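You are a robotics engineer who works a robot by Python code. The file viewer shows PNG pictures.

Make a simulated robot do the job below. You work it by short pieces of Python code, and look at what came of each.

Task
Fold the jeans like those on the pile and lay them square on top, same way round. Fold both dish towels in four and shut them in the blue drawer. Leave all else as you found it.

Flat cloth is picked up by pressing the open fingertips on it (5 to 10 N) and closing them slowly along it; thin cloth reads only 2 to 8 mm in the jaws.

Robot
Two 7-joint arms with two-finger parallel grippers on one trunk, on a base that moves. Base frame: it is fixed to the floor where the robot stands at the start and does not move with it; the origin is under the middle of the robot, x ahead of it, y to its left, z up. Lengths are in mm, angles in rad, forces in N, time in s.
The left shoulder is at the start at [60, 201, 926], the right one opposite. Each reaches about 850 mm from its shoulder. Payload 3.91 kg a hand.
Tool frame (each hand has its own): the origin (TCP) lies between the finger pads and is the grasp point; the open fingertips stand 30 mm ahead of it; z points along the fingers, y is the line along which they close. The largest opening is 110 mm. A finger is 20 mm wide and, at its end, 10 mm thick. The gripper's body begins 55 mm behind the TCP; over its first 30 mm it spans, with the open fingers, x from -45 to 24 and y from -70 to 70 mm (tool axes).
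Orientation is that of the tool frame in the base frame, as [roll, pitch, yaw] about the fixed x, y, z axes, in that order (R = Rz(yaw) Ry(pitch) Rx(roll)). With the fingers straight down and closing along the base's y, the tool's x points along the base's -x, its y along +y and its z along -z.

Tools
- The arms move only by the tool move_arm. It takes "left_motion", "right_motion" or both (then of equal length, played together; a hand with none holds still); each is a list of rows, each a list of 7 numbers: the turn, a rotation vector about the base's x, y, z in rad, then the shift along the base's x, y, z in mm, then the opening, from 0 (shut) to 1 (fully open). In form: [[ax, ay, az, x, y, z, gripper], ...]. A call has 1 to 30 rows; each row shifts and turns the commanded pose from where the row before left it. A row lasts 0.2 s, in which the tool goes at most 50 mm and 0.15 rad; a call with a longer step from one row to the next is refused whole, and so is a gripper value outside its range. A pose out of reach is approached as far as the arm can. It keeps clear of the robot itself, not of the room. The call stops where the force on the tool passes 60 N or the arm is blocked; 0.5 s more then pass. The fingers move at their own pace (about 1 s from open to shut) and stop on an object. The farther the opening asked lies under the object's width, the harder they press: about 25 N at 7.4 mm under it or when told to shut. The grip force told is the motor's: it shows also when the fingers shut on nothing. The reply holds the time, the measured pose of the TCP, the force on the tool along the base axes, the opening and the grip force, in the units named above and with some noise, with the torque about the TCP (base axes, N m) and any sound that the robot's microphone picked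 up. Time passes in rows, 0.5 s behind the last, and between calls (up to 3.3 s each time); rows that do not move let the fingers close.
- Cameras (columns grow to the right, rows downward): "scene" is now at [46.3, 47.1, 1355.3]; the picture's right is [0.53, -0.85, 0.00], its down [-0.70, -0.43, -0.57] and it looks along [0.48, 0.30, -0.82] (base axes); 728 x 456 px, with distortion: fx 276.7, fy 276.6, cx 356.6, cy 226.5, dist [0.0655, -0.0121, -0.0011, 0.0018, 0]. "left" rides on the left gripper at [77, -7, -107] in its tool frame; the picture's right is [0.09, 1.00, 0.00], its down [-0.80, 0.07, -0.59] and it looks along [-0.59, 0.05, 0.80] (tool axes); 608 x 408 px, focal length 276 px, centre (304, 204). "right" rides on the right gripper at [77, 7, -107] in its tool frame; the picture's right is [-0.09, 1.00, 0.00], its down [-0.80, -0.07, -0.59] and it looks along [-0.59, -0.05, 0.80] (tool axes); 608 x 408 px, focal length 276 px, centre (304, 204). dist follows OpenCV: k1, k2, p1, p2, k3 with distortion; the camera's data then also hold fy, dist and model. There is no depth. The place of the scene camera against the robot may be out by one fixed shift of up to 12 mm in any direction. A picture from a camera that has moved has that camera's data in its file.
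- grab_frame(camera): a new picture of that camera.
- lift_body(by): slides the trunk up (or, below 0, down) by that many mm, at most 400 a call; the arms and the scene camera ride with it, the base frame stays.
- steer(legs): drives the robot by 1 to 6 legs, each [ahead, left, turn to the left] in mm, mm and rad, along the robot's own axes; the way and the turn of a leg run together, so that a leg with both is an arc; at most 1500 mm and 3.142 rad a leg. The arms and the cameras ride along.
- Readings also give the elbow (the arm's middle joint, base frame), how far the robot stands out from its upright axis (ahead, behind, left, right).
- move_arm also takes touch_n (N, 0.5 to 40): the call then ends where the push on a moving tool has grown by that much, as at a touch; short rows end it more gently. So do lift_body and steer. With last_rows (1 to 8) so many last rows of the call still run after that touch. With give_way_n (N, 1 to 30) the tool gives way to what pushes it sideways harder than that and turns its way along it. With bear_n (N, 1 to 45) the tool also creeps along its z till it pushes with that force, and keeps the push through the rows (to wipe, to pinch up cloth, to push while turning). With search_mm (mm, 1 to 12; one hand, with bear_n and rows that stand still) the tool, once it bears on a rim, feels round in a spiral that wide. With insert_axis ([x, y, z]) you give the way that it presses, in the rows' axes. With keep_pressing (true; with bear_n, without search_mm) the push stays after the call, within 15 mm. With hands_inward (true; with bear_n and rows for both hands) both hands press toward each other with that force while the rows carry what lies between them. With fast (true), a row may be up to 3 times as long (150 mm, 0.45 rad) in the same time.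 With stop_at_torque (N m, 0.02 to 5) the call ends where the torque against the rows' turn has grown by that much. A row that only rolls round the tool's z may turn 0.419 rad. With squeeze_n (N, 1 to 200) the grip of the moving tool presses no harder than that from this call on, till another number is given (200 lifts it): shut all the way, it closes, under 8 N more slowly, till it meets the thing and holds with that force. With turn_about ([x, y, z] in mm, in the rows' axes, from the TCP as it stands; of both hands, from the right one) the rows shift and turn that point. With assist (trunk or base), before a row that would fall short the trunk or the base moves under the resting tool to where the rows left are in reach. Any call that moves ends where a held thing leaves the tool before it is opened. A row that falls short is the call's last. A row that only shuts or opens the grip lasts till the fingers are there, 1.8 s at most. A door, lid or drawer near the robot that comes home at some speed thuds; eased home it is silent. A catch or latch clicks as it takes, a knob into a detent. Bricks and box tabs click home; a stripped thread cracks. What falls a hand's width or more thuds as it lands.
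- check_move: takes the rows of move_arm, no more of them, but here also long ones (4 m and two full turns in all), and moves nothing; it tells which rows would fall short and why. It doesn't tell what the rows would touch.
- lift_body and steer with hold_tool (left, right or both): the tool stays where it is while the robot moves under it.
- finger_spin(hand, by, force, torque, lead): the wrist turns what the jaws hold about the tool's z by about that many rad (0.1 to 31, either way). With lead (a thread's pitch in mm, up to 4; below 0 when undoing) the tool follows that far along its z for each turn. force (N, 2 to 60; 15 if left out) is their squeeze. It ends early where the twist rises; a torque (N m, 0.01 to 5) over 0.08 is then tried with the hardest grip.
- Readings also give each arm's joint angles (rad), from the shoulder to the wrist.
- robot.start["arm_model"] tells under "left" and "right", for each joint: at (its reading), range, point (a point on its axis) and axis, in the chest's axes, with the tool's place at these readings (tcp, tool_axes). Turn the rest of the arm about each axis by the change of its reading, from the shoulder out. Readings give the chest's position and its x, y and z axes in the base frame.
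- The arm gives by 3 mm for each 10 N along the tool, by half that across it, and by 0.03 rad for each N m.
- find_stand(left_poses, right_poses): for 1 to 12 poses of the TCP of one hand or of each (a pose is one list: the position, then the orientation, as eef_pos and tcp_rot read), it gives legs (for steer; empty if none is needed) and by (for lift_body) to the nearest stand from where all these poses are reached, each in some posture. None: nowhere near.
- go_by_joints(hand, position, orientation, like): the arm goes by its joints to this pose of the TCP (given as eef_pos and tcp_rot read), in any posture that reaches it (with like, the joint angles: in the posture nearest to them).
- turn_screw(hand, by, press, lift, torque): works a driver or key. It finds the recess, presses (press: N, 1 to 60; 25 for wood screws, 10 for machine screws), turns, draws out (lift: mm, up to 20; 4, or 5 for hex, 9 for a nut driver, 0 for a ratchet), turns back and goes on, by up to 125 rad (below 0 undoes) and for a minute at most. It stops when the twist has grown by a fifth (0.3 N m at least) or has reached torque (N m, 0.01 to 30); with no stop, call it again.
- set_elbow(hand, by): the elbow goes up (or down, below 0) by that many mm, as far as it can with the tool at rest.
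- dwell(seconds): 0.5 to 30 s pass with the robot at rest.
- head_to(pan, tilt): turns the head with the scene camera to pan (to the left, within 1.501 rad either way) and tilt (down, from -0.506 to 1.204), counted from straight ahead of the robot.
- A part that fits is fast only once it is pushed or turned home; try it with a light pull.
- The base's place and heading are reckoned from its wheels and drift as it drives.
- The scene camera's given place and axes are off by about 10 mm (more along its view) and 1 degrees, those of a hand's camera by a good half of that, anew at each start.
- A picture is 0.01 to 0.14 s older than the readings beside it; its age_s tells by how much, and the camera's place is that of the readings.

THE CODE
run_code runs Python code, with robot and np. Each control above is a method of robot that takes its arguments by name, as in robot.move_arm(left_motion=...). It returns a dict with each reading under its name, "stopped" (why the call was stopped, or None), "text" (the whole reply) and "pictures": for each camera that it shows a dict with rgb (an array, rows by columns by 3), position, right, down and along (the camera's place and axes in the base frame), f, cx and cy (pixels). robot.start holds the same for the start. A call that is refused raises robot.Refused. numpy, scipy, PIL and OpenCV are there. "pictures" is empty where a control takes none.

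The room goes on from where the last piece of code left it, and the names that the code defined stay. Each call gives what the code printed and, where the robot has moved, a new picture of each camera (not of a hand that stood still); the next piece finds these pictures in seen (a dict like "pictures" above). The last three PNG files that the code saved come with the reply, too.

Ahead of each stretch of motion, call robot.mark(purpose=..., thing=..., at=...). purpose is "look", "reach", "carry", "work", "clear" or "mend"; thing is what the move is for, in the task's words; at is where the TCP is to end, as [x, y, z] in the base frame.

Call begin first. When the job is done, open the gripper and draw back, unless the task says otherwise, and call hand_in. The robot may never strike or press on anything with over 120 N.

Request:
begin()

```text
The code runs in /workdir/runs/start0.
t: 0.0
left_eef_pos: [430.1, 466.2, 888.0]
left_tcp_rot: [3.142, 0.0, 3.142]
left_ft_force: [0.0, 0.0, 0.0]
left_ft_torque: [0.0, 0.0, 0.0]
left_finger_gap: 110.1
left_grasp_force: 0.0
left_joint angles: [0.438, 0.333, -0.051, 1.466, -0.314, 1.19, -0.389]
left_elbow: [160.0, 355.0, 1210.0]
right_eef_pos: [376.0, 27.0, 859.8]
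right_tcp_rot: [3.142, -0.002, 3.142]
right_ft_force: [0.0, 0.0, 0.0]
right_ft_torque: [0.0, 0.0, 0.0]
right_finger_gap: 110.1
right_grasp_force: 0.0
right_joint angles: [-0.616, 0.609, 0.103, 1.77, -0.377, 1.033, 0.946]
right_elbow: [218.0, -192.0, 1225.0]
trunk travel left (down, up): [-370.0, 220.0]
robot x, y, heading: [-1.0, 1.8, -0.0]
stands out: [480.0, 290.0, 540.0, 300.0]
chest position: [1.6, 1.0, 926.1]
chest axes: [[1.0, 0.0, -0.0017], [0.0, 1.0, -0.0011], [0.0017, 0.0011, 1.0]]
head pan, tilt: [0.553, 0.969]
at 0 s; pictures: scene, right, left
```

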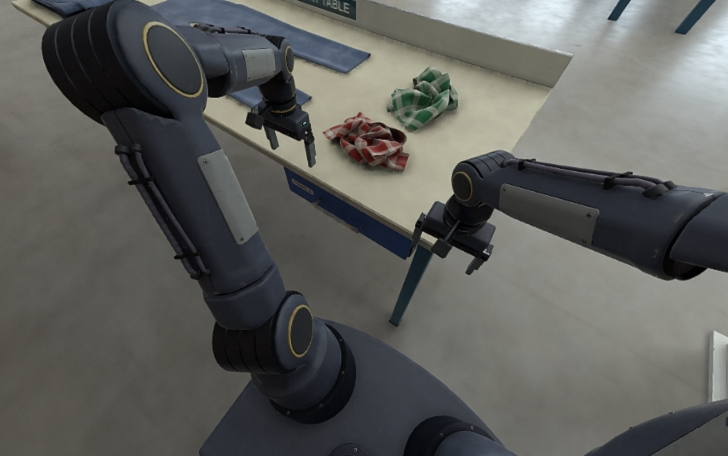

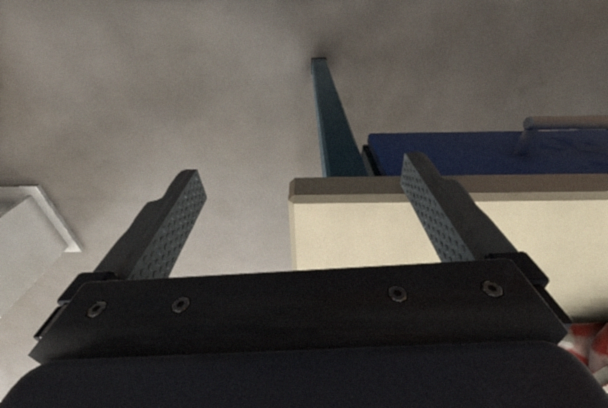

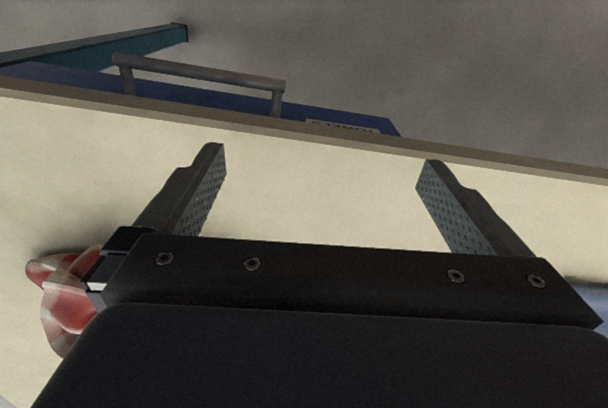

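```python
print(robot.start.keys())
for k,v in robot.start.items():
    if k not in ('pictures','text'): print(k, v)
for c,p in robot.start['pictures'].items():
    print(c,{k:(v if k!='rgb' else v.shape) for k,v in p.items()})
print([m for m in dir(robot) if not m.startswith('_')])
from PIL import Image
im=Image.fromarray(robot.start['pictures']['scene']['rgb']); im.resize((1456,912),Image.LANCZOS).save('s.png')
```

```text
dict_keys(['stopped', 'text', 't', 'left_eef_pos', 'left_tcp_rot', 'left_ft_force', 'left_ft_torque', 'left_finger_gap', 'left_grasp_force', 'left_joint angles', 'left_elbow', 'right_eef_pos', 'right_tcp_rot', 'right_ft_force', 'right_ft_torque', 'right_finger_gap', 'right_grasp_force', 'right_joint angles', 'right_elbow', 'trunk travel left (down, up)', 'robot x, y, heading', 'stands out', 'chest position', 'chest axes', 'head pan, tilt', 'pictures', 'arm_model'])
stopped None
t 0.0
left_eef_pos [430.1, 466.2, 888.0]
left_tcp_rot [3.142, 0.0, 3.142]
left_ft_force [0.0, 0.0, 0.0]
left_ft_torque [0.0, 0.0, 0.0]
left_finger_gap 110.1
left_grasp_force 0.0
left_joint angles [0.438, 0.333, -0.051, 1.466, -0.314, 1.19, -0.389]
left_elbow [160.0, 355.0, 1210.0]
right_eef_pos [376.0, 27.0, 859.8]
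right_tcp_rot [3.142, -0.002, 3.142]
right_ft_force [0.0, 0.0, 0.0]
right_ft_torque [0.0, 0.0, 0.0]
right_finger_gap 110.1
right_grasp_force 0.0
right_joint angles [-0.616, 0.609, 0.103, 1.77, -0.377, 1.033, 0.946]
right_elbow [218.0, -192.0, 1225.0]
trunk travel left (down, up) [-370.0, 220.0]
robot x, y, heading [-1.0, 1.8, -0.0]
stands out [480.0, 290.0, 540.0, 300.0]
chest position [1.6, 1.0, 926.1]
chest axes [[1.0, 0.0, -0.0017], [0.0, 1.0, -0.0011], [0.0017, 0.0011, 1.0]]
head pan, tilt [0.553, 0.969]
arm_model {'left': {'at': [0.43843, 0.33423, -0.05061, 1.46625, -0.31486, 1.18997, -0.38991], 'range': [[-2.25147, 2.25147], [-1.46608, 2.05949], [-2.56563, 2.56563], [0.03491, 2.6529], [-2.86234, 2.86234], [-2.00713, 2.00713], [-3.00197, 3.00197]], 'point': [[58.7, 145.4, -150.7], [58.4, 200.4, 0.5], [88.4, 246.4, 85.8], [158.4, 353.8, 284.7], [244.2, 389.0, 247.9], [426.6, 464.0, 169.6], [426.8, 464.1, 99.6]], 'axis': [[-0.0016, 0.3419, 0.9398], [-0.424, 0.8508, -0.3102], [-0.2956, -0.4538, -0.8407], [-0.4669, 0.8363, -0.2873], [-0.8598, -0.3532, 0.3689], [-0.3798, 0.9251, 0.0004], [-0.0026, -0.0015, 1.0]], 'slides': [False, False, False, False, False, False, False], 'tcp': [427.1, 464.3, -35.4], 'tool_axes': [[-1.0, 0.0002, -0.0026], [0.0002, 1.0, 0.0015], [0.0026, 0.0015, -1.0]]}, 'right': {'at': [-0.6168, 0.6086, 0.10263, 1.76907, -0.37734, 1.03393, 0.94614], 'range': [[-2.25147, 2.25147], [-1.46608, 2.05949], [-2.56563, 2.56563], [0.03491, 2.6529], [-2.86234, 2.86234], [-2.00713, 2.00713], [-3.00197, 3.00197]], 'point': [[58.7, -147.1, -151.0], [58.4, -202.4, 0.1], [105.6, -199.6, 89.8], [215.6, -192.9, 299.2], [265.9, -123.2, 248.3], [372.7, 24.8, 140.2], [372.9, 24.9, 70.2]], 'axis': [[0.0016, 0.3439, -0.939], [-0.5788, 0.766, 0.2796], [0.4649, 0.0283, 0.8849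], [-0.6445, 0.6962, 0.3163], [0.5036, 0.6977, -0.5095], [-0.8111, 0.5849, -0.0008], [0.002, 0.0014, -1.0]], 'slides': [False, False, False, False, False, False, False], 'tcp': [373.1, 25.1, -64.8], 'tool_axes': [[-1.0, 0.0001, -0.002], [0.0001, 1.0, 0.0013], [0.002, 0.0014, -1.0]]}}
scene {'position': array([  46.3,   47.1, 1355.3]), 'right': array([ 5.253e-01, -8.509e-01,  1.000e-04]), 'down': array([-0.7019, -0.4333, -0.5653]), 'along': array([ 0.481 ,  0.2969, -0.8249]), 'f': 276.7, 'cx': 356.6, 'cy': 226.5, 'fy': 276.6, 'dist': array([ 0.0655, -0.0121, -0.0011,  0.0018,  0.    ]), 'model': 'radial', 'age_s': 0.015, 'rgb': (456, 728, 3)}
right {'position': array([298.7,  33.5, 967.1]), 'right': array([ 0.0862,  0.9963, -0.0029]), 'down': array([ 0.802 , -0.0676,  0.5934]), 'along': array([ 0.5911, -0.0534, -0.8049]), 'f': 275.5, 'cx': 304.0, 'cy': 204.0, 'age_s': 0.036, 'rgb': (408, 608, 3)}
left {'position': array([351.5, 459.5, 995.2]), 'right': array([-0.0896,  0.9959, -0.0024]), 'down': array([0.8014, 0.0735, 0.5936]), 'along': array([ 0.5915,  0.0513, -0.8047]), 'f': 275.5, 'cx': 304.0, 'cy': 204.0, 'age_s': 0.025, 'rgb': (408, 608, 3)}
['Refused', 'start']
at 0 s; pictures: s.png
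```

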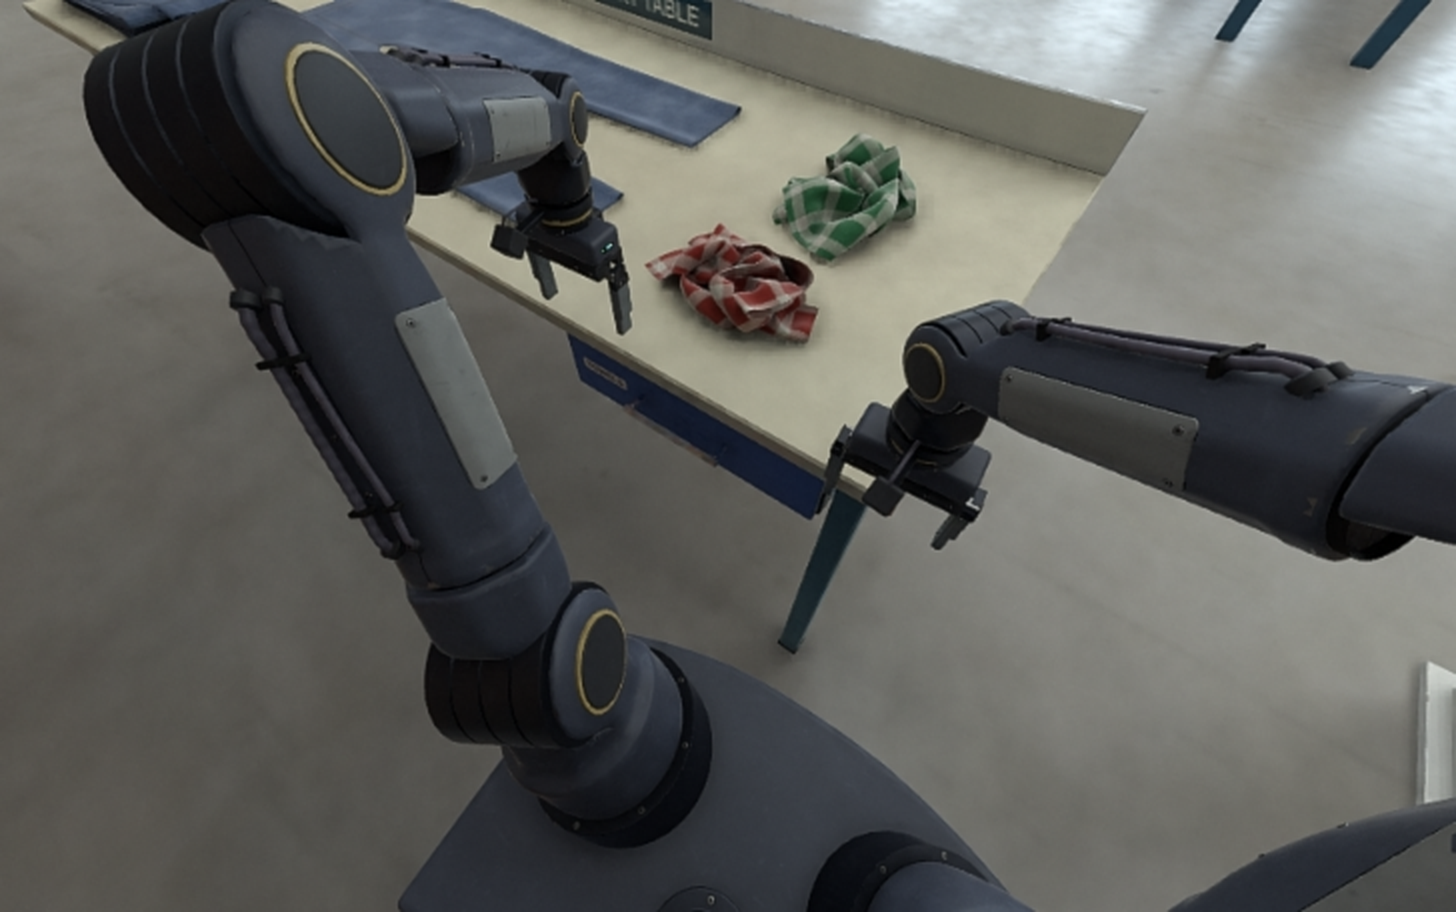

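```python
import cv2, numpy as np
from PIL import Image, ImageDraw
from scipy.spatial.transform import Rotation as Rot
np.set_printoptions(precision=3,suppress=True,linewidth=160)
def Kd(p):
    K=np.array([[p['f'],0,p['cx']],[0,p.get('fy',p['f']),p['cy']],[0,0,1.]])
    return K,np.array(p.get('dist',np.zeros(5)),float)
def Rm(p):
    R=np.array([p['right'],p['down'],p['along']],float).T
    u,s,vt=np.linalg.svd(R); return u@vt
def ray(p,u,v):
    K,d=Kd(p)
    n=cv2.undistortPointsIter(np.array([[[u,v]]],float),K,d,None,None,(3,50,1e-9))[0,0]
    r=Rm(p)@np.array([n[0],n[1],1.]); return r/np.linalg.norm(r)
def onz(p,u,v,z):
    r=ray(p,u,v); o=np.array(p['position'],float); return o+r*(z-o[2])/r[2]
def proj(p,P):
    P=np.atleast_2d(np.array(P,float)); c=(P-np.array(p['position']))@Rm(p)
    K,d=Kd(p); x=c[:,0]/c[:,2]; y=c[:,1]/c[:,2]; r2=x*x+y*y
    f=1+d[0]*r2+d[1]*r2**2+d[4]*r2**3
    xd=x*f+2*d[2]*x*y+d[3]*(r2+2*x*x); yd=y*f+d[2]*(r2+2*y*y)+2*d[3]*x*y
    out=np.stack([K[0,0]*xd+K[0,2],K[1,1]*yd+K[1,2]],1)
    out[(c[:,2]<=0)|(r2>4)]=-1e4
    return out
def tri(obs):
    A=np.zeros((3,3));b=np.zeros(3)
    for p,u,v in obs:
        r=ray(p,u,v);M=np.eye(3)-np.outer(r,r);A+=M;b+=M@np.array(p['position'])
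    X=np.linalg.solve(A,b)
    return X,[float(np.linalg.norm(np.cross(X-np.array(p['position']),ray(p,u,v)))) for p,u,v in obs]
def top(p,z,xr,yr,s=1.0,name=None,grid=100,gain=1.0):
    # top-down view: up = +x, left = +y
    xs=np.arange(xr[1],xr[0],-1/s); ys=np.arange(yr[1],yr[0],-1/s)
    Y,X=np.meshgrid(ys,xs); uv=proj(p,np.stack([X.ravel(),Y.ravel(),np.full(X.size,z)],1)).astype(np.float32)
    im=cv2.remap(p['rgb'],uv[:,0].reshape(X.shape),uv[:,1].reshape(X.shape),cv2.INTER_CUBIC)
    im=np.clip(im.astype(float)*gain,0,255).astype(np.uint8)
    I=Image.fromarray(im)
    if grid:
        d=ImageDraw.Draw(I,'RGBA')
        for x in range(int(np.ceil(xr[0]/grid))*grid,int(xr[1])+1,grid):
            r=(xr[1]-x)*s; d.line([(0,r),(I.width,r)],fill=(255,255,0,70)); d.text((2,r+1),str(x),fill=(255,60,255,255))
        for y in range(int(np.ceil(yr[0]/grid))*grid,int(yr[1])+1,grid):
            c=(yr[1]-y)*s; d.line([(c,0),(c,I.height)],fill=(255,255,0,70)); d.text((c+2,2),str(y),fill=(255,60,255,255))
    if name: I.save(name)
    return I
def crop(p,box,s,name,gain=1.0,grid=0):
    a=np.clip(p['rgb'].astype(float)*gain,0,255).astype(np.uint8)
    I=Image.fromarray(a).crop(box); I=I.resize((int(I.width*s),int(I.height*s)),Image.BICUBIC)
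    if grid:
        d=ImageDraw.Draw(I,'RGBA')
        for u in range((box[0]//grid+1)*grid,box[2],grid):
            c=(u+.5-box[0])*s; d.line([(c,0),(c,8)],fill=(255,255,0,255)); d.text((c+2,8),str(u),fill=(255,255,0,255))
        for v in range((box[1]//grid+1)*grid,box[3],grid):
            c=(v+.5-box[1])*s; d.line([(0,c),(8,c)],fill=(255,255,0,255)); d.text((10,c-5),str(v),fill=(255,255,0,255))
    I.save(name); return I
P0=robot.start['pictures']
print(tri([(P0['scene'],358,231),(P0['left'],117,58),(P0['right'],526,122)]))
print(tri([(P0['scene'],395,326),(P0['left'],184,31),(P0['right'],318,60)]))
robot.mark(purpose='look',thing='jeans and pile')
r=robot.head_to(pan=1.0,tilt=0.6)
print(r['text'])
```

```text
(array([423.129, 270.514, 676.522]), [9.967012710192707, 6.667445549972564, 7.938922388927346])
(array([464.522,  73.021, -65.706]), [9.448345086221444, 1.720521800420105, 9.720780595325527])
t: 1.3
left_eef_pos: [430.2, 466.6, 887.9]
left_tcp_rot: [-3.14, -0.002, 3.142]
left_ft_force: [-0.1, 0.1, 0.1]
left_ft_torque: [-0.01, -0.01, 0.0]
left_finger_gap: 110.1
left_grasp_force: 0.0
left_joint angles: [0.44, 0.335, -0.051, 1.464, -0.314, 1.192, -0.391]
left_elbow: [161.0, 355.0, 1210.0]
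right_eef_pos: [376.1, 27.3, 860.2]
right_tcp_rot: [-3.14, -0.002, 3.142]
right_ft_force: [0.0, 0.1, -0.1]
right_ft_torque: [-0.02, 0.0, 0.0]
right_finger_gap: 110.1
right_grasp_force: 0.1
right_joint angles: [-0.618, 0.609, 0.103, 1.766, -0.377, 1.037, 0.946]
right_elbow: [218.0, -191.0, 1225.0]
trunk travel left (down, up): [-370.0, 220.0]
robot x, y, heading: [-1.0, 1.8, -0.0]
stands out: [480.0, 290.0, 540.0, 300.0]
chest position: [1.6, 1.0, 926.1]
chest axes: [[1.0, 0.0, -0.0017], [0.0, 1.0, -0.0011], [0.0017, 0.0011, 1.0]]
head pan, tilt: [1.0, 0.602]
at 1 s; pictures: scene
```

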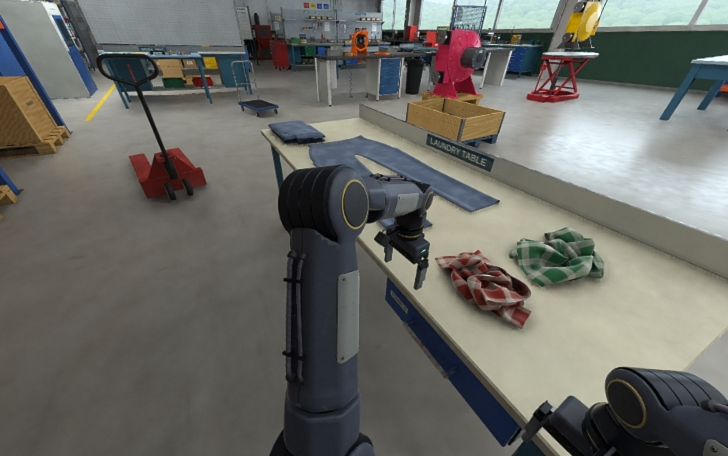

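```python
S1=seen['scene']
crop(S1,(240,100,520,260),5,'a.png',gain=1.2,grid=20)
# table front edge (top) seen by three cameras
for z in (700,720,740,760,780):
    print(z,'R',onz(P0['right'],289,199,z),onz(P0['right'],600,192,z),'L',onz(P0['left'],5,97,z),onz(P0['left'],600,183,z),'S',onz(P0['scene'],205,115,z),onz(P0['scene'],410,236,z))
top(S1,740,(200,1300),(-100,2500),0.55,'b.png')
crop(P0['scene'],(270,40,480,270),5,'c.png',gain=1.3,grid=20)
```

```text
700 R [485.985  -1.368 700.   ] [506.491 360.216 700.   ] L [459.393 157.011 700.   ] [501.808 845.849 700.   ] S [ 563.129 1049.475  700.   ] [479.41  138.991 700.   ]
720 R [471.962   1.243 720.   ] [490.932 335.752 720.   ] L [452.084 177.505 720.   ] [491.624 819.673 720.   ] S [ 547.355 1018.882  720.   ] [466.192 136.186 720.   ]
740 R [457.938   3.854 740.   ] [475.373 311.288 740.   ] L [444.774 197.999 740.   ] [481.441 793.498 740.   ] S [531.581 988.289 740.   ] [452.973 133.382 740.   ]
760 R [443.914   6.465 760.   ] [459.814 286.824 760.   ] L [437.464 218.492 760.   ] [471.257 767.323 760.   ] S [515.807 957.696 760.   ] [439.754 130.577 760.   ]
780 R [429.891   9.076 780.   ] [444.255 262.36  780.   ] L [430.154 238.986 780.   ] [461.074 741.147 780.   ] S [500.034 927.104 780.   ] [426.536 127.773 780.   ]
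at 1 s; pictures: a.png, b.png, c.png
```

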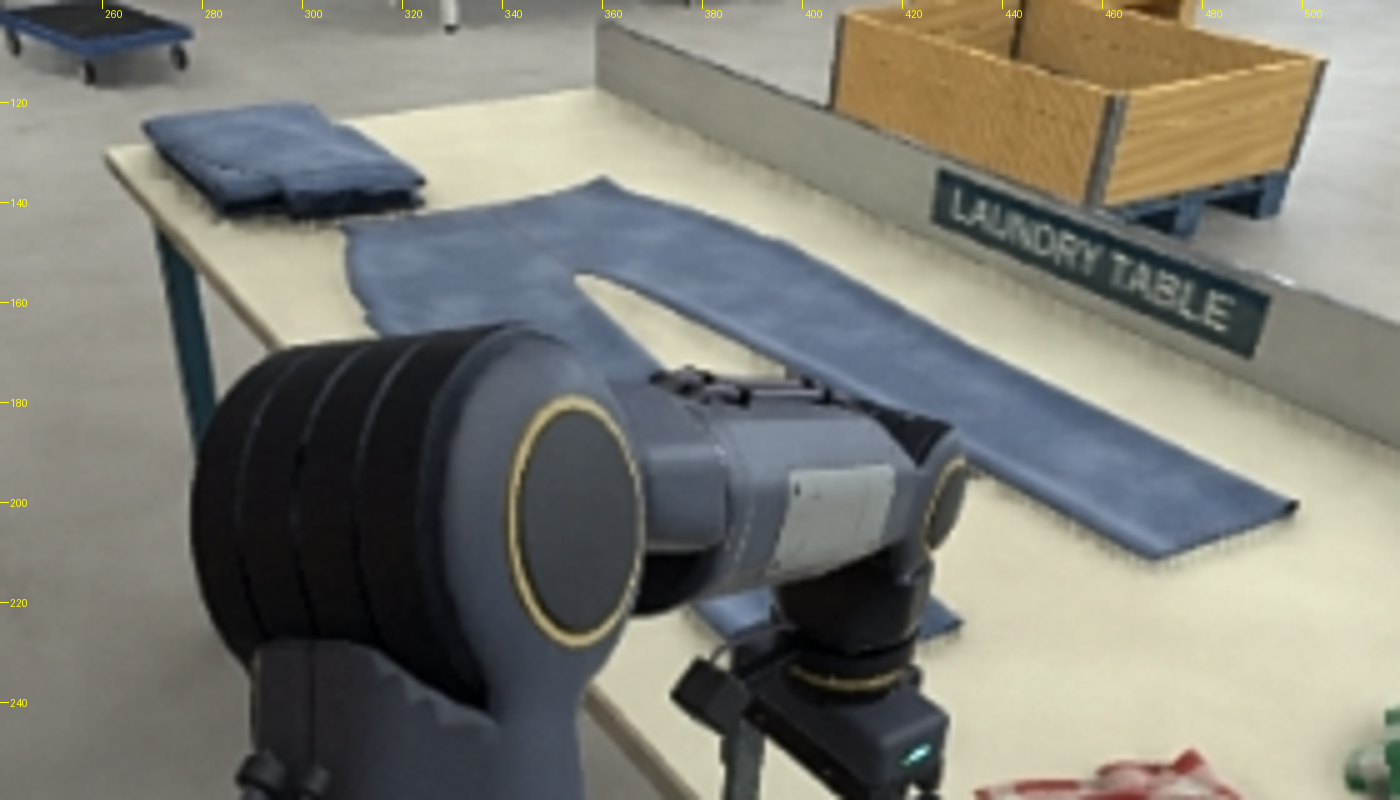

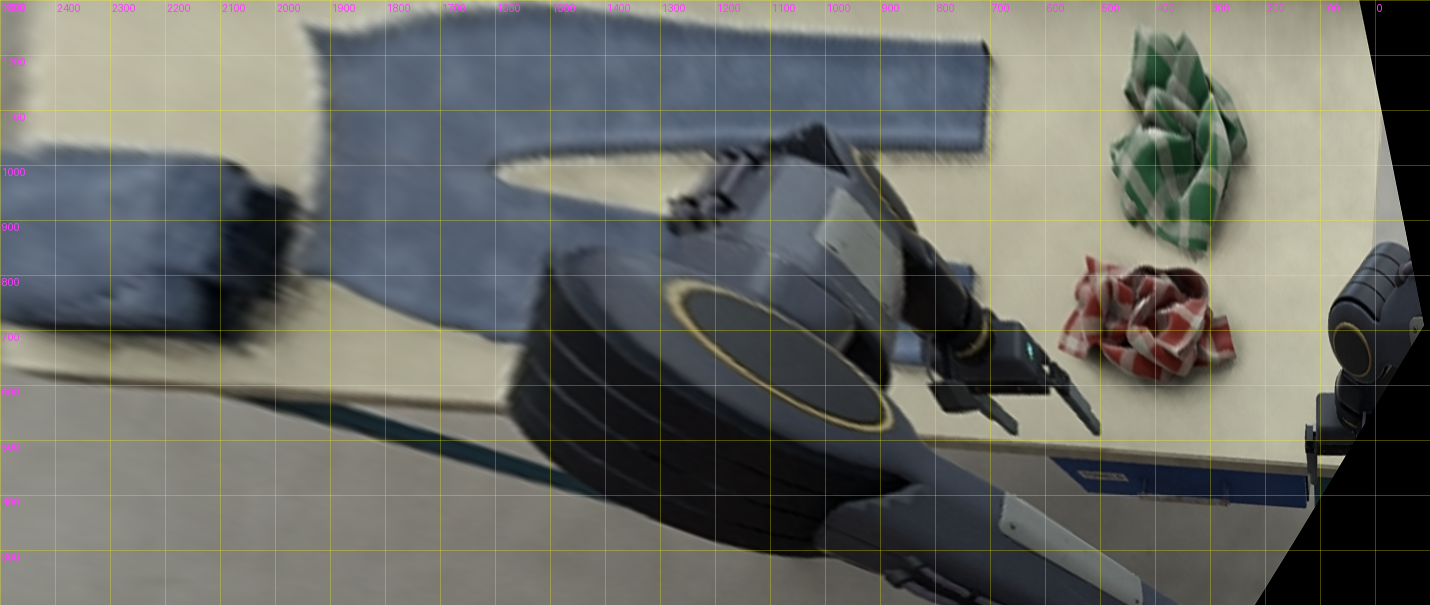

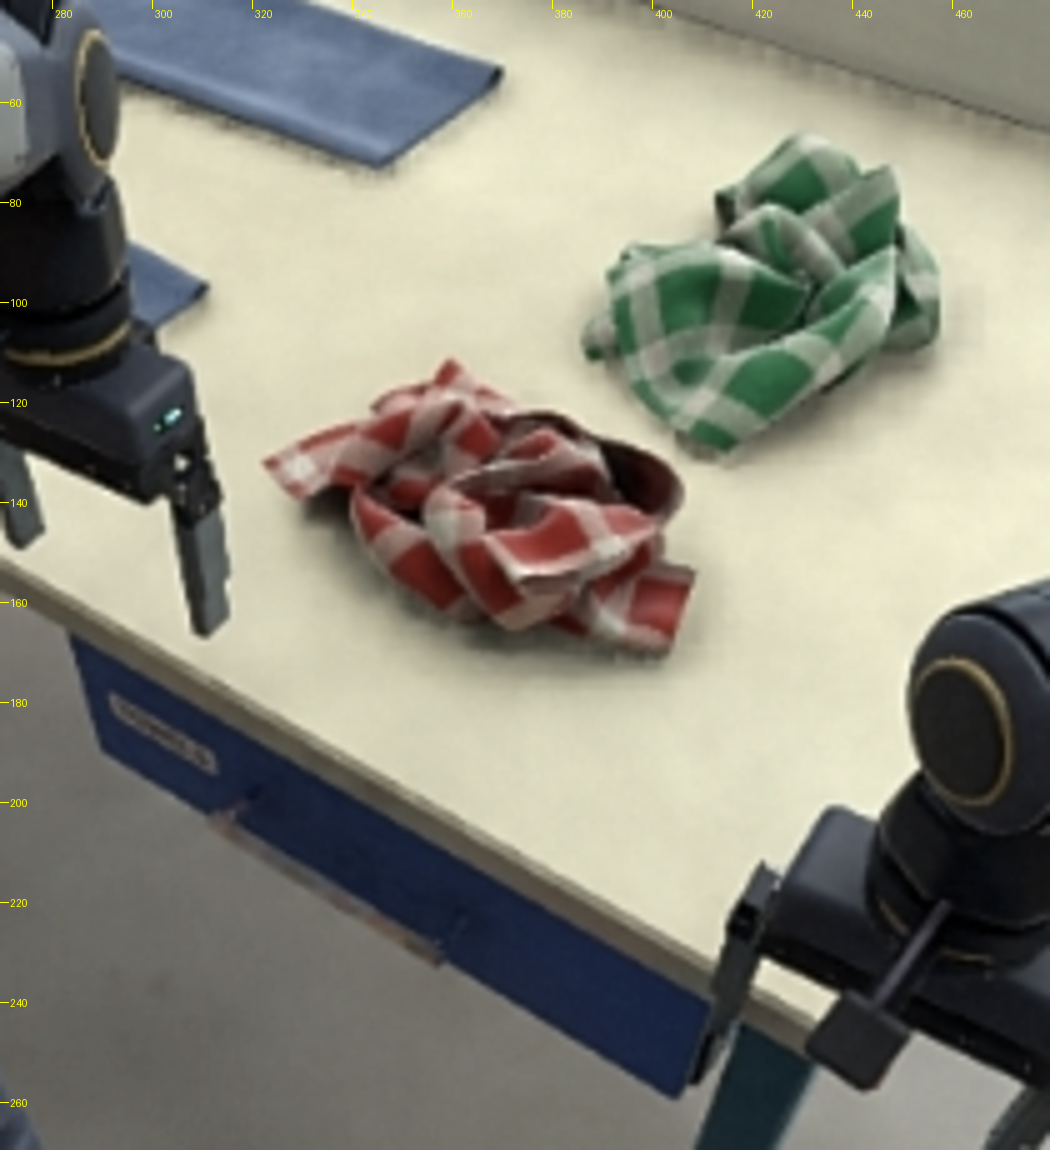

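```python
for z in (780,790,800,810):
    print(z,'R',onz(P0['right'],289,199,z),onz(P0['right'],600,192,z),'L',onz(P0['left'],5,97,z),onz(P0['left'],600,183,z),'S',onz(P0['scene'],205,115,z),onz(P0['scene'],410,236,z))
z=795
for n,uv in dict(tFL=(261,130),tBL=(358,117.5),wNear=(308,145),wFar=(360,135),crotch=(355,154),hemFarO=(499,201),hemFarI=(470,211),hemNearI=(432,224),pileNR=(284,143),pileFR=(324,141)).items():
    print(n,onz(S1,*uv,z))
print('back right',onz(P0['scene'],552,88,z))
# chest outline
for uv in [(340,323),(400,353),(450,395),(500,443),(200,452),(250,380)]:
    print(uv,onz(P0['scene'],*uv,780),onz(P0['scene'],*uv,720))
# fingertips in scene
def Rtool(rpy): return Rot.from_euler('xyz',rpy).as_matrix()
for h in ('left','right'):
    p=np.array(robot.start[h+'_eef_pos']);R=Rtool(robot.start[h+'_tcp_rot'])
    print(h,proj(P0['scene'],[p+R@[0,60,30],p+R@[0,-60,30]]))
    print(h,proj(P0[h],[p+R@[10,55,30],p+R@[-10,55,30],p+R@[10,-55,30],p+R@[-10,-55,30]]))
```

```text
780 R [429.891   9.076 780.   ] [444.255 262.36  780.   ] L [430.154 238.986 780.   ] [461.074 741.147 780.   ] S [500.034 927.104 780.   ] [426.536 127.773 780.   ]
790 R [422.879  10.381 790.   ] [436.476 250.128 790.   ] L [426.499 249.233 790.   ] [455.982 728.06  790.   ] S [492.147 911.807 790.   ] [419.926 126.371 790.   ]
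800 R [415.867  11.687 800.   ] [428.696 237.896 800.   ] L [422.844 259.48  800.   ] [450.89  714.972 800.   ] S [484.26  896.511 800.   ] [413.317 124.968 800.   ]
810 R [408.855  12.992 810.   ] [420.916 225.664 810.   ] L [419.189 269.727 810.   ] [445.799 701.884 810.   ] S [476.373 881.214 810.   ] [406.708 123.566 810.   ]
tFL [ 582.625 2276.265  795.   ]
tBL [1403.149 2210.557  795.   ]
wNear [ 738.009 1784.668  795.   ]
wFar [1144.017 1783.464  795.   ]
crotch [ 909.102 1480.318  795.   ]
hemFarO [1115.154  654.123  795.   ]
hemFarI [946.967 666.03  795.   ]
hemNearI [750.081 680.711 795.   ]
pileNR [ 619.964 1904.388  795.   ]
pileFR [ 864.277 1802.537  795.   ]
back right [1232.701  -24.305  795.   ]
(340, 323) [162.584 158.449 780.   ] [174.712 170.062 720.   ]
(400, 353) [176.961  31.125 780.   ] [190.589  29.459 720.   ]
(450, 395) [163.646 -71.465 780.   ] [175.884 -83.83  720.   ]
(500, 443) [ 145.129 -159.669  780.   ] [ 155.437 -181.233  720.   ]
(200, 452) [-113.636  238.158  780.   ] [-130.316  258.084  720.   ]
(250, 380) [ -3.453 241.639 780.   ] [ -8.642 261.928 720.   ]
left [[278.604 152.294]
 [315.454 169.501]]
left [[403.402 164.73 ]
 [393.357 194.133]
 [203.921 148.35 ]
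 [208.24  179.997]]
right [[420.684 248.763]
 [475.902 275.995]]
right [[405.674 146.435]
 [401.109 178.377]
 [205.123 162.099]
 [215.094 191.785]]
at 1 s; pictures: none, as the robot has not moved
```

```python
ST={'r':r}
LOG=[]
def upd(r):
    ST['r']=r; LOG.append(r); return r
def pos(h): return np.array(ST['r'][h+'_eef_pos'],float)
def rot(h): return Rot.from_euler('xyz',ST['r'][h+'_tcp_rot'])
def gap(h): return ST['r'][h+'_finger_gap']
GR={'left':1.0,'right':1.0}
def brief(r=None):
    r=r or ST['r']
    print('t',r['t'],'stopped:',r['stopped'],'| base',r.get('robot x, y, heading'),'chest z',r['chest position'][2])
    for h in ('left','right'):
        print(' ',h,r[h+'_eef_pos'],r[h+'_tcp_rot'],'F',r[h+'_ft_force'],'gap',r[h+'_finger_gap'],'g',r[h+'_grasp_force'],'elb',r[h+'_elbow'])
    keys=[k for k in r.keys()]
    for l in r['text'].split('\n'):
        if l.split(':')[0] not in keys: print('  >>',l)
    for k in keys:
        if k not in robot.start and k!='pictures': print('  >>',k,r[k])
def Down(yaw=0.,tilt=0.,tdir=0.):
    # fingers down; yaw 0 = closing along y with the camera toward -x; tilt leans the fingertips toward azimuth tdir
    R=Rot.from_euler('z',yaw)*Rot.from_euler('xyz',[np.pi,0,np.pi])
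    ax=np.array([np.sin(tdir),-np.cos(tdir),0.])
    return Rot.from_rotvec(ax*tilt)*R
from scipy.interpolate import PchipInterpolator, CubicSpline
def dense(h,wps,N=400,start=None):
    # wps: list of (pos,rot or None,grip or None); smooth path through them
    P=[pos(h) if start is None else np.array(start[0],float)];Rs=[rot(h) if start is None else start[1]];G=[GR[h] if start is None else start[2]]
    for w in wps:
        w=tuple(w)+(None,)*(3-len(w))
        P.append(P[-1] if w[0] is None else np.array(w[0],float));Rs.append(Rs[-1] if w[1] is None else w[1]);G.append(G[-1] if w[2] is None else w[2])
    return np.array(P),Rs,np.array(G)
def plan(left=None,right=None,v=40.,w=0.12,n=None,ease=True,smooth=True,starts={}):
    D={h:dense(h,x,start=starts.get(h)) for h,x in (('left',left),('right',right)) if x is not None}
    m=len(next(iter(D.values()))[0])
    seg=np.zeros(m-1)
    for P,Rs,G in D.values():
        assert len(P)==m
        for i in range(m-1):
            seg[i]=max(seg[i],np.linalg.norm(P[i+1]-P[i])/v,(Rs[i+1]*Rs[i].inv()).magnitude()/w,1e-3)
    T=np.r_[0,np.cumsum(seg)]
    n0=n or max(1,int(np.ceil(T[-1]*(1.15 if ease else 1))))
    while True:
        u=np.linspace(0,1,n0+1)
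        if ease and n0>=4:
            sp=np.ones(n0); sp[0]=.5; sp[-1]=.4
            if n0>=7: sp[1]=.85; sp[-2]=.75
            u=np.r_[0,np.cumsum(sp)]/sp.sum()
        t=u*T[-1]; out={}; ok=True
        for h,(P,Rs,G) in D.items():
            p=PchipInterpolator(T,P)(t) if (smooth and m>2) else np.stack([np.interp(t,T,P[:,k]) for k in range(3)],1)
            RR=[]
            for tt in t:
                i=min(np.searchsorted(T,tt,side='right')-1,m-2); a=(tt-T[i])/(T[i+1]-T[i])
                RR.append(Rot.from_rotvec((Rs[i+1]*Rs[i].inv()).as_rotvec()*a)*Rs[i])
            g=np.interp(t,T,G)
            rows=[[*map(float,(RR[k+1]*RR[k].inv()).as_rotvec()),*map(float,p[k+1]-p[k]),float(np.clip(g[k+1],0,1))] for k in range(n0)]
            a=np.array(rows)
            if np.linalg.norm(a[:,3:6],axis=1).max()>49.5 or np.linalg.norm(a[:,:3],axis=1).max()>0.148: ok=False
            out[h+'_motion']=rows
        if ok: return out
        n0+=1
def run(M,**kw):
    n=len(next(iter(M.values()))); k=int(np.ceil(n/30)); per=int(np.ceil(n/k))
    for i in range(0,n,per):
        part={a:b[i:i+per] for a,b in M.items()}
        r=upd(robot.move_arm(**part,**kw))
        for a,b in part.items(): GR[a.split('_')[0]]=b[-1][6]
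        if r['stopped']: break
    return r
def go(left=None,right=None,v=40.,w=0.12,n=None,ease=True,smooth=True,**kw):
    return run(plan(left,right,v,w,n,ease,smooth),**kw)
def chk(left=None,right=None):
    M={}
    for h,x in (('left',left),('right',right)):
        if x is None: continue
        P,Rs,G=dense(h,x)
        M[h+'_motion']=[[*map(float,(Rs[i+1]*Rs[i].inv()).as_rotvec()),*map(float,P[i+1]-P[i]),float(G[i+1])] for i in range(len(P)-1)]
    r=robot.check_move(**M); print(r['text'] if isinstance(r,dict) else r)
def snap(c='scene'):
    r=robot.grab_frame(camera=c); return r['pictures'][c]
robot.mark(purpose='reach',thing='jeans',at=[400,-440,1000])
upd(robot.lift_body(by=100))
go(right=[([380,-440,990],Down(0))],v=45); brief()
robot.mark(purpose='look',thing='pile of folded jeans')
upd(robot.steer(legs=[[60,1400,-0.06],[0,420,0]])); brief()
upd(robot.head_to(pan=0.1,tilt=0.85))
```

```text
t 6.3 stopped: None | base [-1.0, 1.8, -0.0] chest z 1025.8
  left [430.1, 465.7, 988.5] [3.142, -0.002, 3.142] F [0.2, 0.0, 0.0] gap 110.1 g 0.0 elb [161.0, 355.0, 1310.0]
  right [379.0, -441.3, 991.3] [3.142, -0.004, 3.142] F [0.2, 0.1, 0.2] gap 110.1 g 0.0 elb [121.0, -329.0, 1333.0]
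  >> right joints allow a turn about the tool's z of [3.491, -2.618]
t 15.6 stopped: None | base [145.9, 1797.9, -0.074] chest z 1025.8
  left [611.6, 2225.6, 988.9] [-3.142, -0.002, 3.063] F [0.4, -0.2, -0.1] gap 110.1 g 0.0 elb [335.0, 2137.0, 1310.0]
  right [490.4, 1325.4, 991.7] [3.142, -0.003, 3.063] F [-0.1, 0.1, 0.4] gap 110.1 g 0.0 elb [241.0, 1458.0, 1333.0]
at 17 s; pictures: scene, right, left
```

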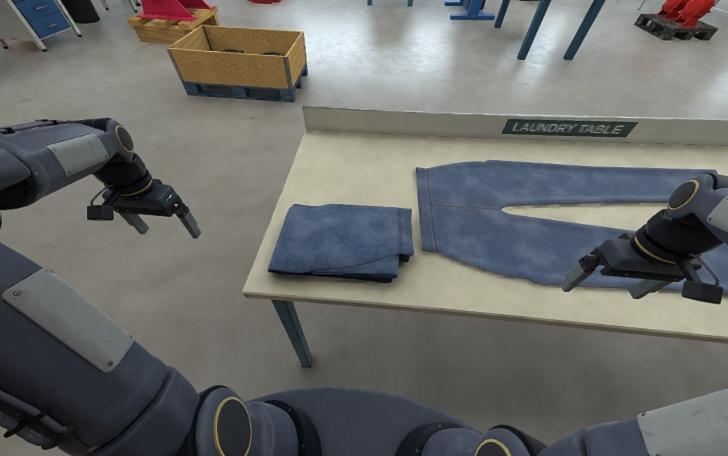

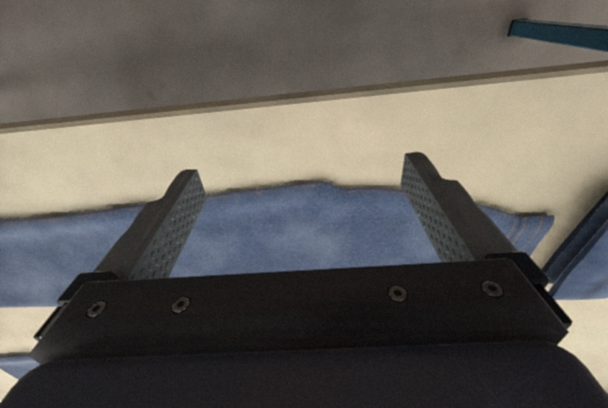

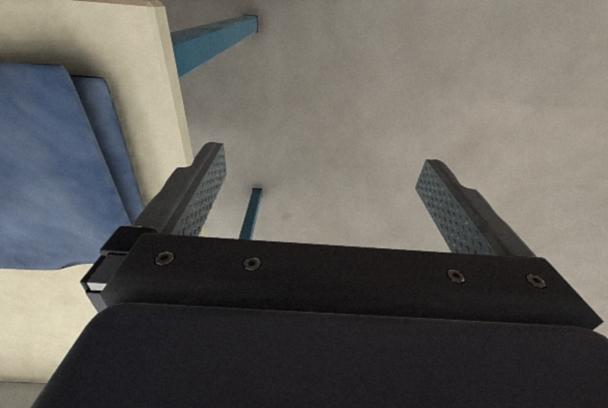

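```python
def avg(c='scene',n=8):
    ps=[snap(c) for i in range(n)]
    p=dict(ps[-1]); p['rgb']=np.mean([q['rgb'].astype(float) for q in ps],0).round().astype(np.uint8); return p
S2=avg(); L2=avg('left'); R2=avg('right')
print({k:v for k,v in S2.items() if k!='rgb'})
crop(S2,(255,150,475,300),6.5,'a.png',gain=1.7,grid=20)
crop(L2,(0,30,200,290),4,'b.png',gain=1.5,grid=20)
crop(R2,(440,150,608,330),6,'c.png',gain=1.9,grid=20)
```

```text
{'position': array([ 215.4, 1799.6, 1465.9]), 'right': array([ 0.021, -1.   , -0.   ]), 'down': array([-0.752, -0.016, -0.659]), 'along': array([ 0.659,  0.014, -0.752]), 'f': 276.7, 'cx': 356.6, 'cy': 226.5, 'fy': 276.6, 'dist': array([ 0.066, -0.012, -0.001,  0.002,  0.   ]), 'model': 'radial', 'age_s': 0.035}
at 17 s; pictures: a.png, b.png, c.png
```

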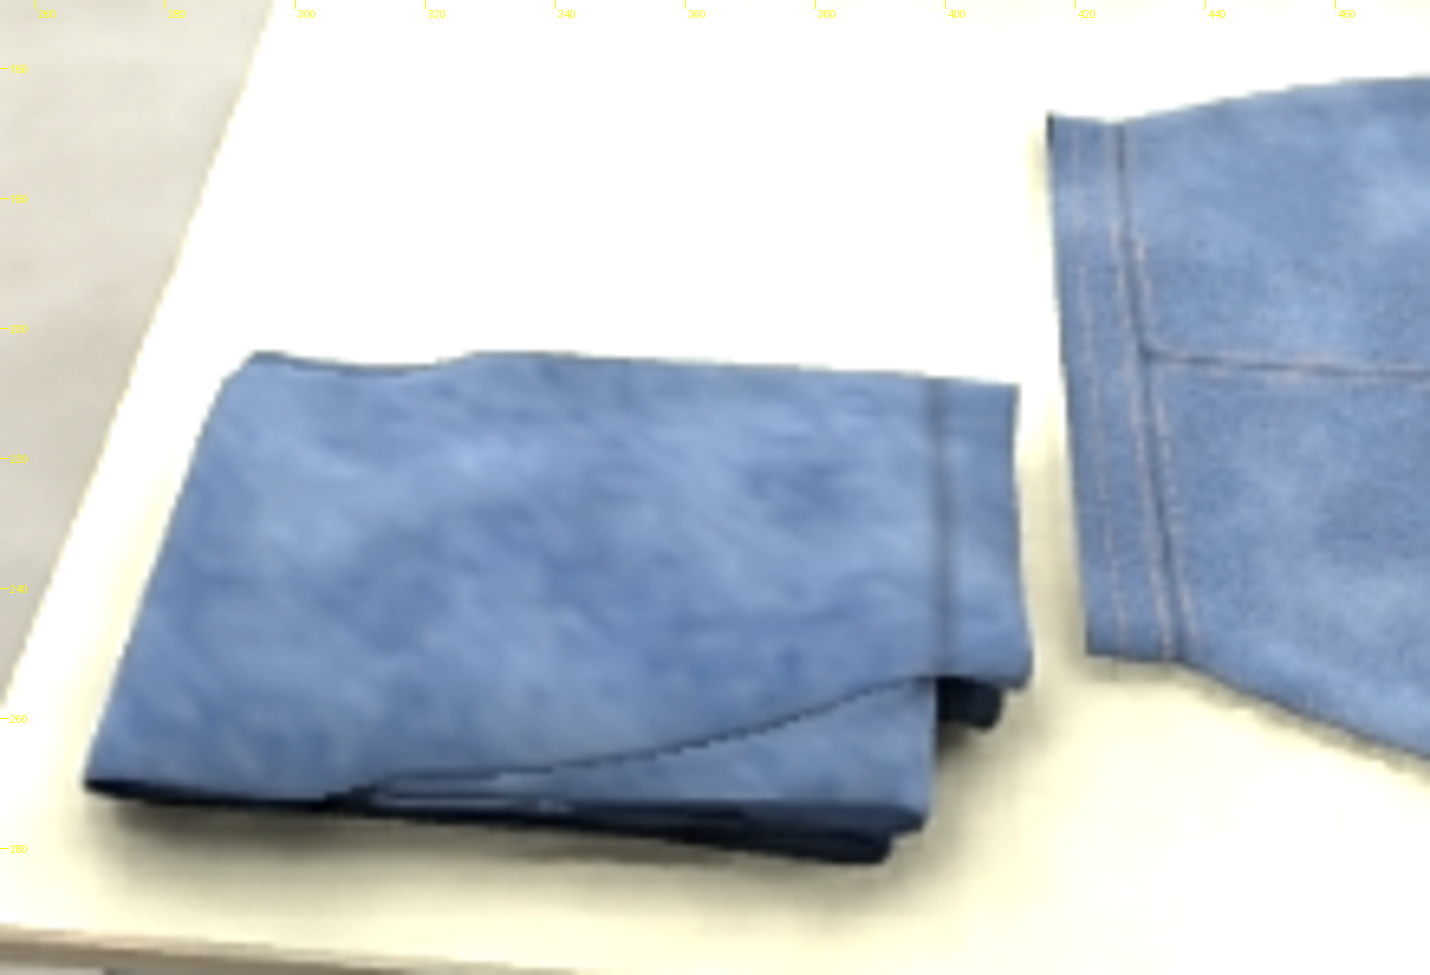

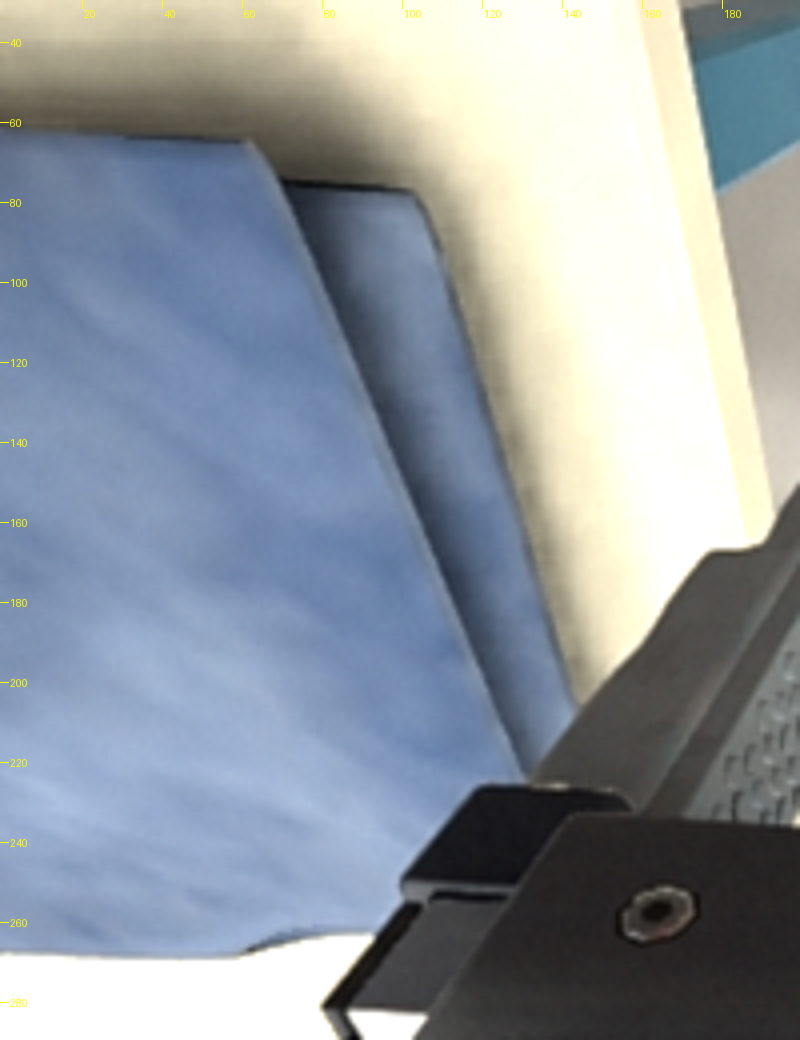

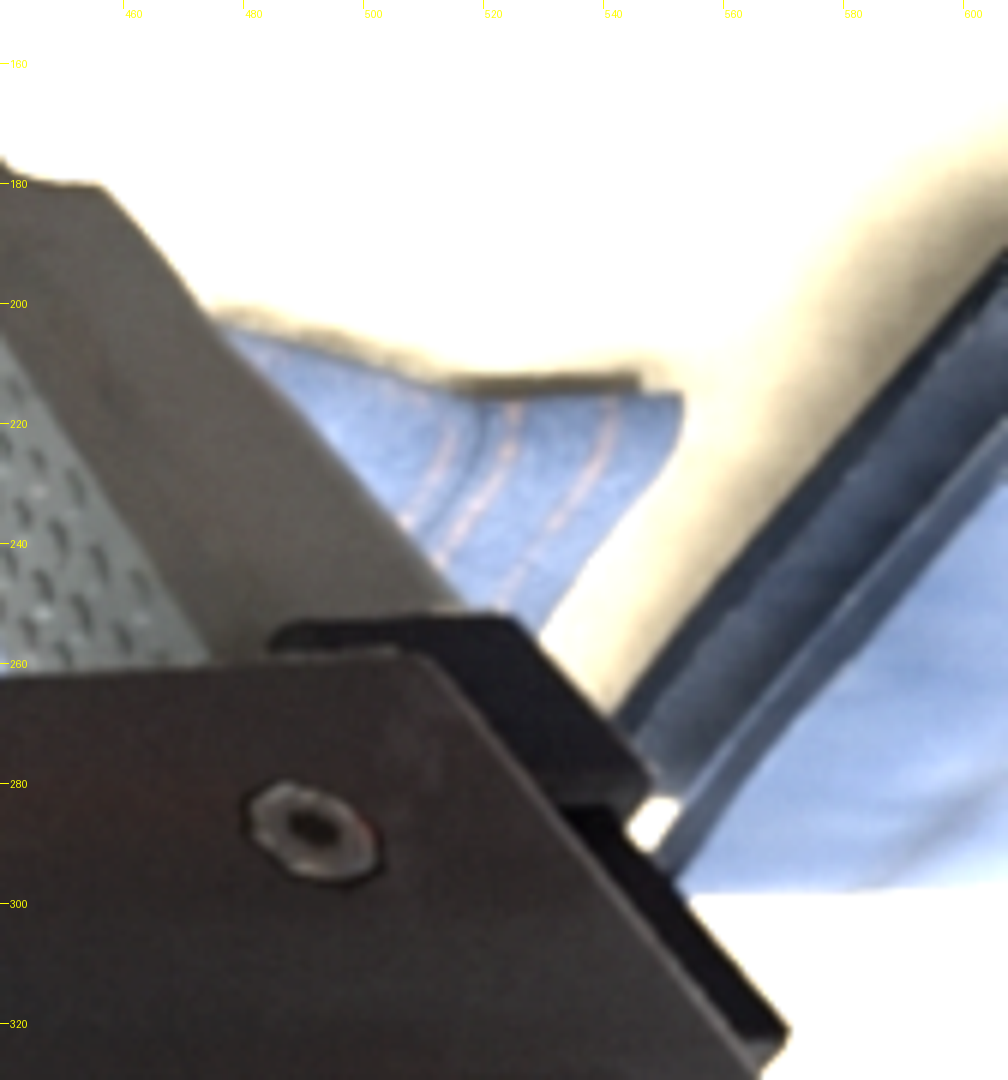

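```python
RS2=ST['r']
def mont(items,name,s=8,hw=(22,22),cols=4,gain=1.8):
    W=2*hw[0]*s;H=2*hw[1]*s
    M=Image.new('RGB',(W*cols,H*((len(items)+cols-1)//cols)))
    for i,it in enumerate(items):
        p,u,v=it[:3]; u0=int(round(u));v0=int(round(v))
        I=crop(p,(u0-hw[0],v0-hw[1],u0+hw[0],v0+hw[1]),s,'/tmp/x.png',gain=gain,grid=5 if s>=8 else 10)
        d=ImageDraw.Draw(I)
        for q in (it[3] if len(it)>3 else []):
            c=((q[0]+.5-(u0-hw[0]))*s,(q[1]+.5-(v0-hw[1]))*s); d.ellipse([c[0]-2,c[1]-2,c[0]+2,c[1]+2],fill=(255,0,0))
        M.paste(I,((i%cols)*W,(i//cols)*H))
    M.save(name)
def tipbox(r,h,sg):
    p=np.array(r[h+'_eef_pos']);R=Rtool(r[h+'_tcp_rot']);g=r[h+'_finger_gap']/2
    return [p+R@[x,sg*(g+y),30] for x in (-10,10) for y in (0,10)]
it=[]
for p,rr,h in [(P0['scene'],robot.start,'left'),(P0['scene'],robot.start,'right'),(S1,r,'left'),(S2,RS2,'left'),(S2,RS2,'right')]:
    for sg in (1,-1):
        uv=proj(p,tipbox(rr,h,sg)); it.append((p,*uv.mean(0),uv)); print(h,sg,uv.mean(0))
mont(it,'a.png',s=9,hw=(18,18))
it=[]
for p,h in [(L2,'left'),(R2,'right')]:
    for sg in (1,-1):
        uv=proj(p,tipbox(RS2,h,sg)); it.append((p,*uv.mean(0),uv))
mont(it,'b.png',s=6,hw=(50,40),cols=2,gain=1.6)
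```

```text
left 1 [278.575 152.301]
left -1 [315.457 169.525]
right 1 [420.654 248.782]
right -1 [475.924 276.045]
left 1 [392.932 265.921]
left -1 [423.528 293.75 ]
left 1 [148.019 237.379]
left -1 [200.048 241.3  ]
right 1 [572.835 292.369]
right -1 [643.737 299.076]
at 17 s; pictures: a.png, x.png, b.png
```

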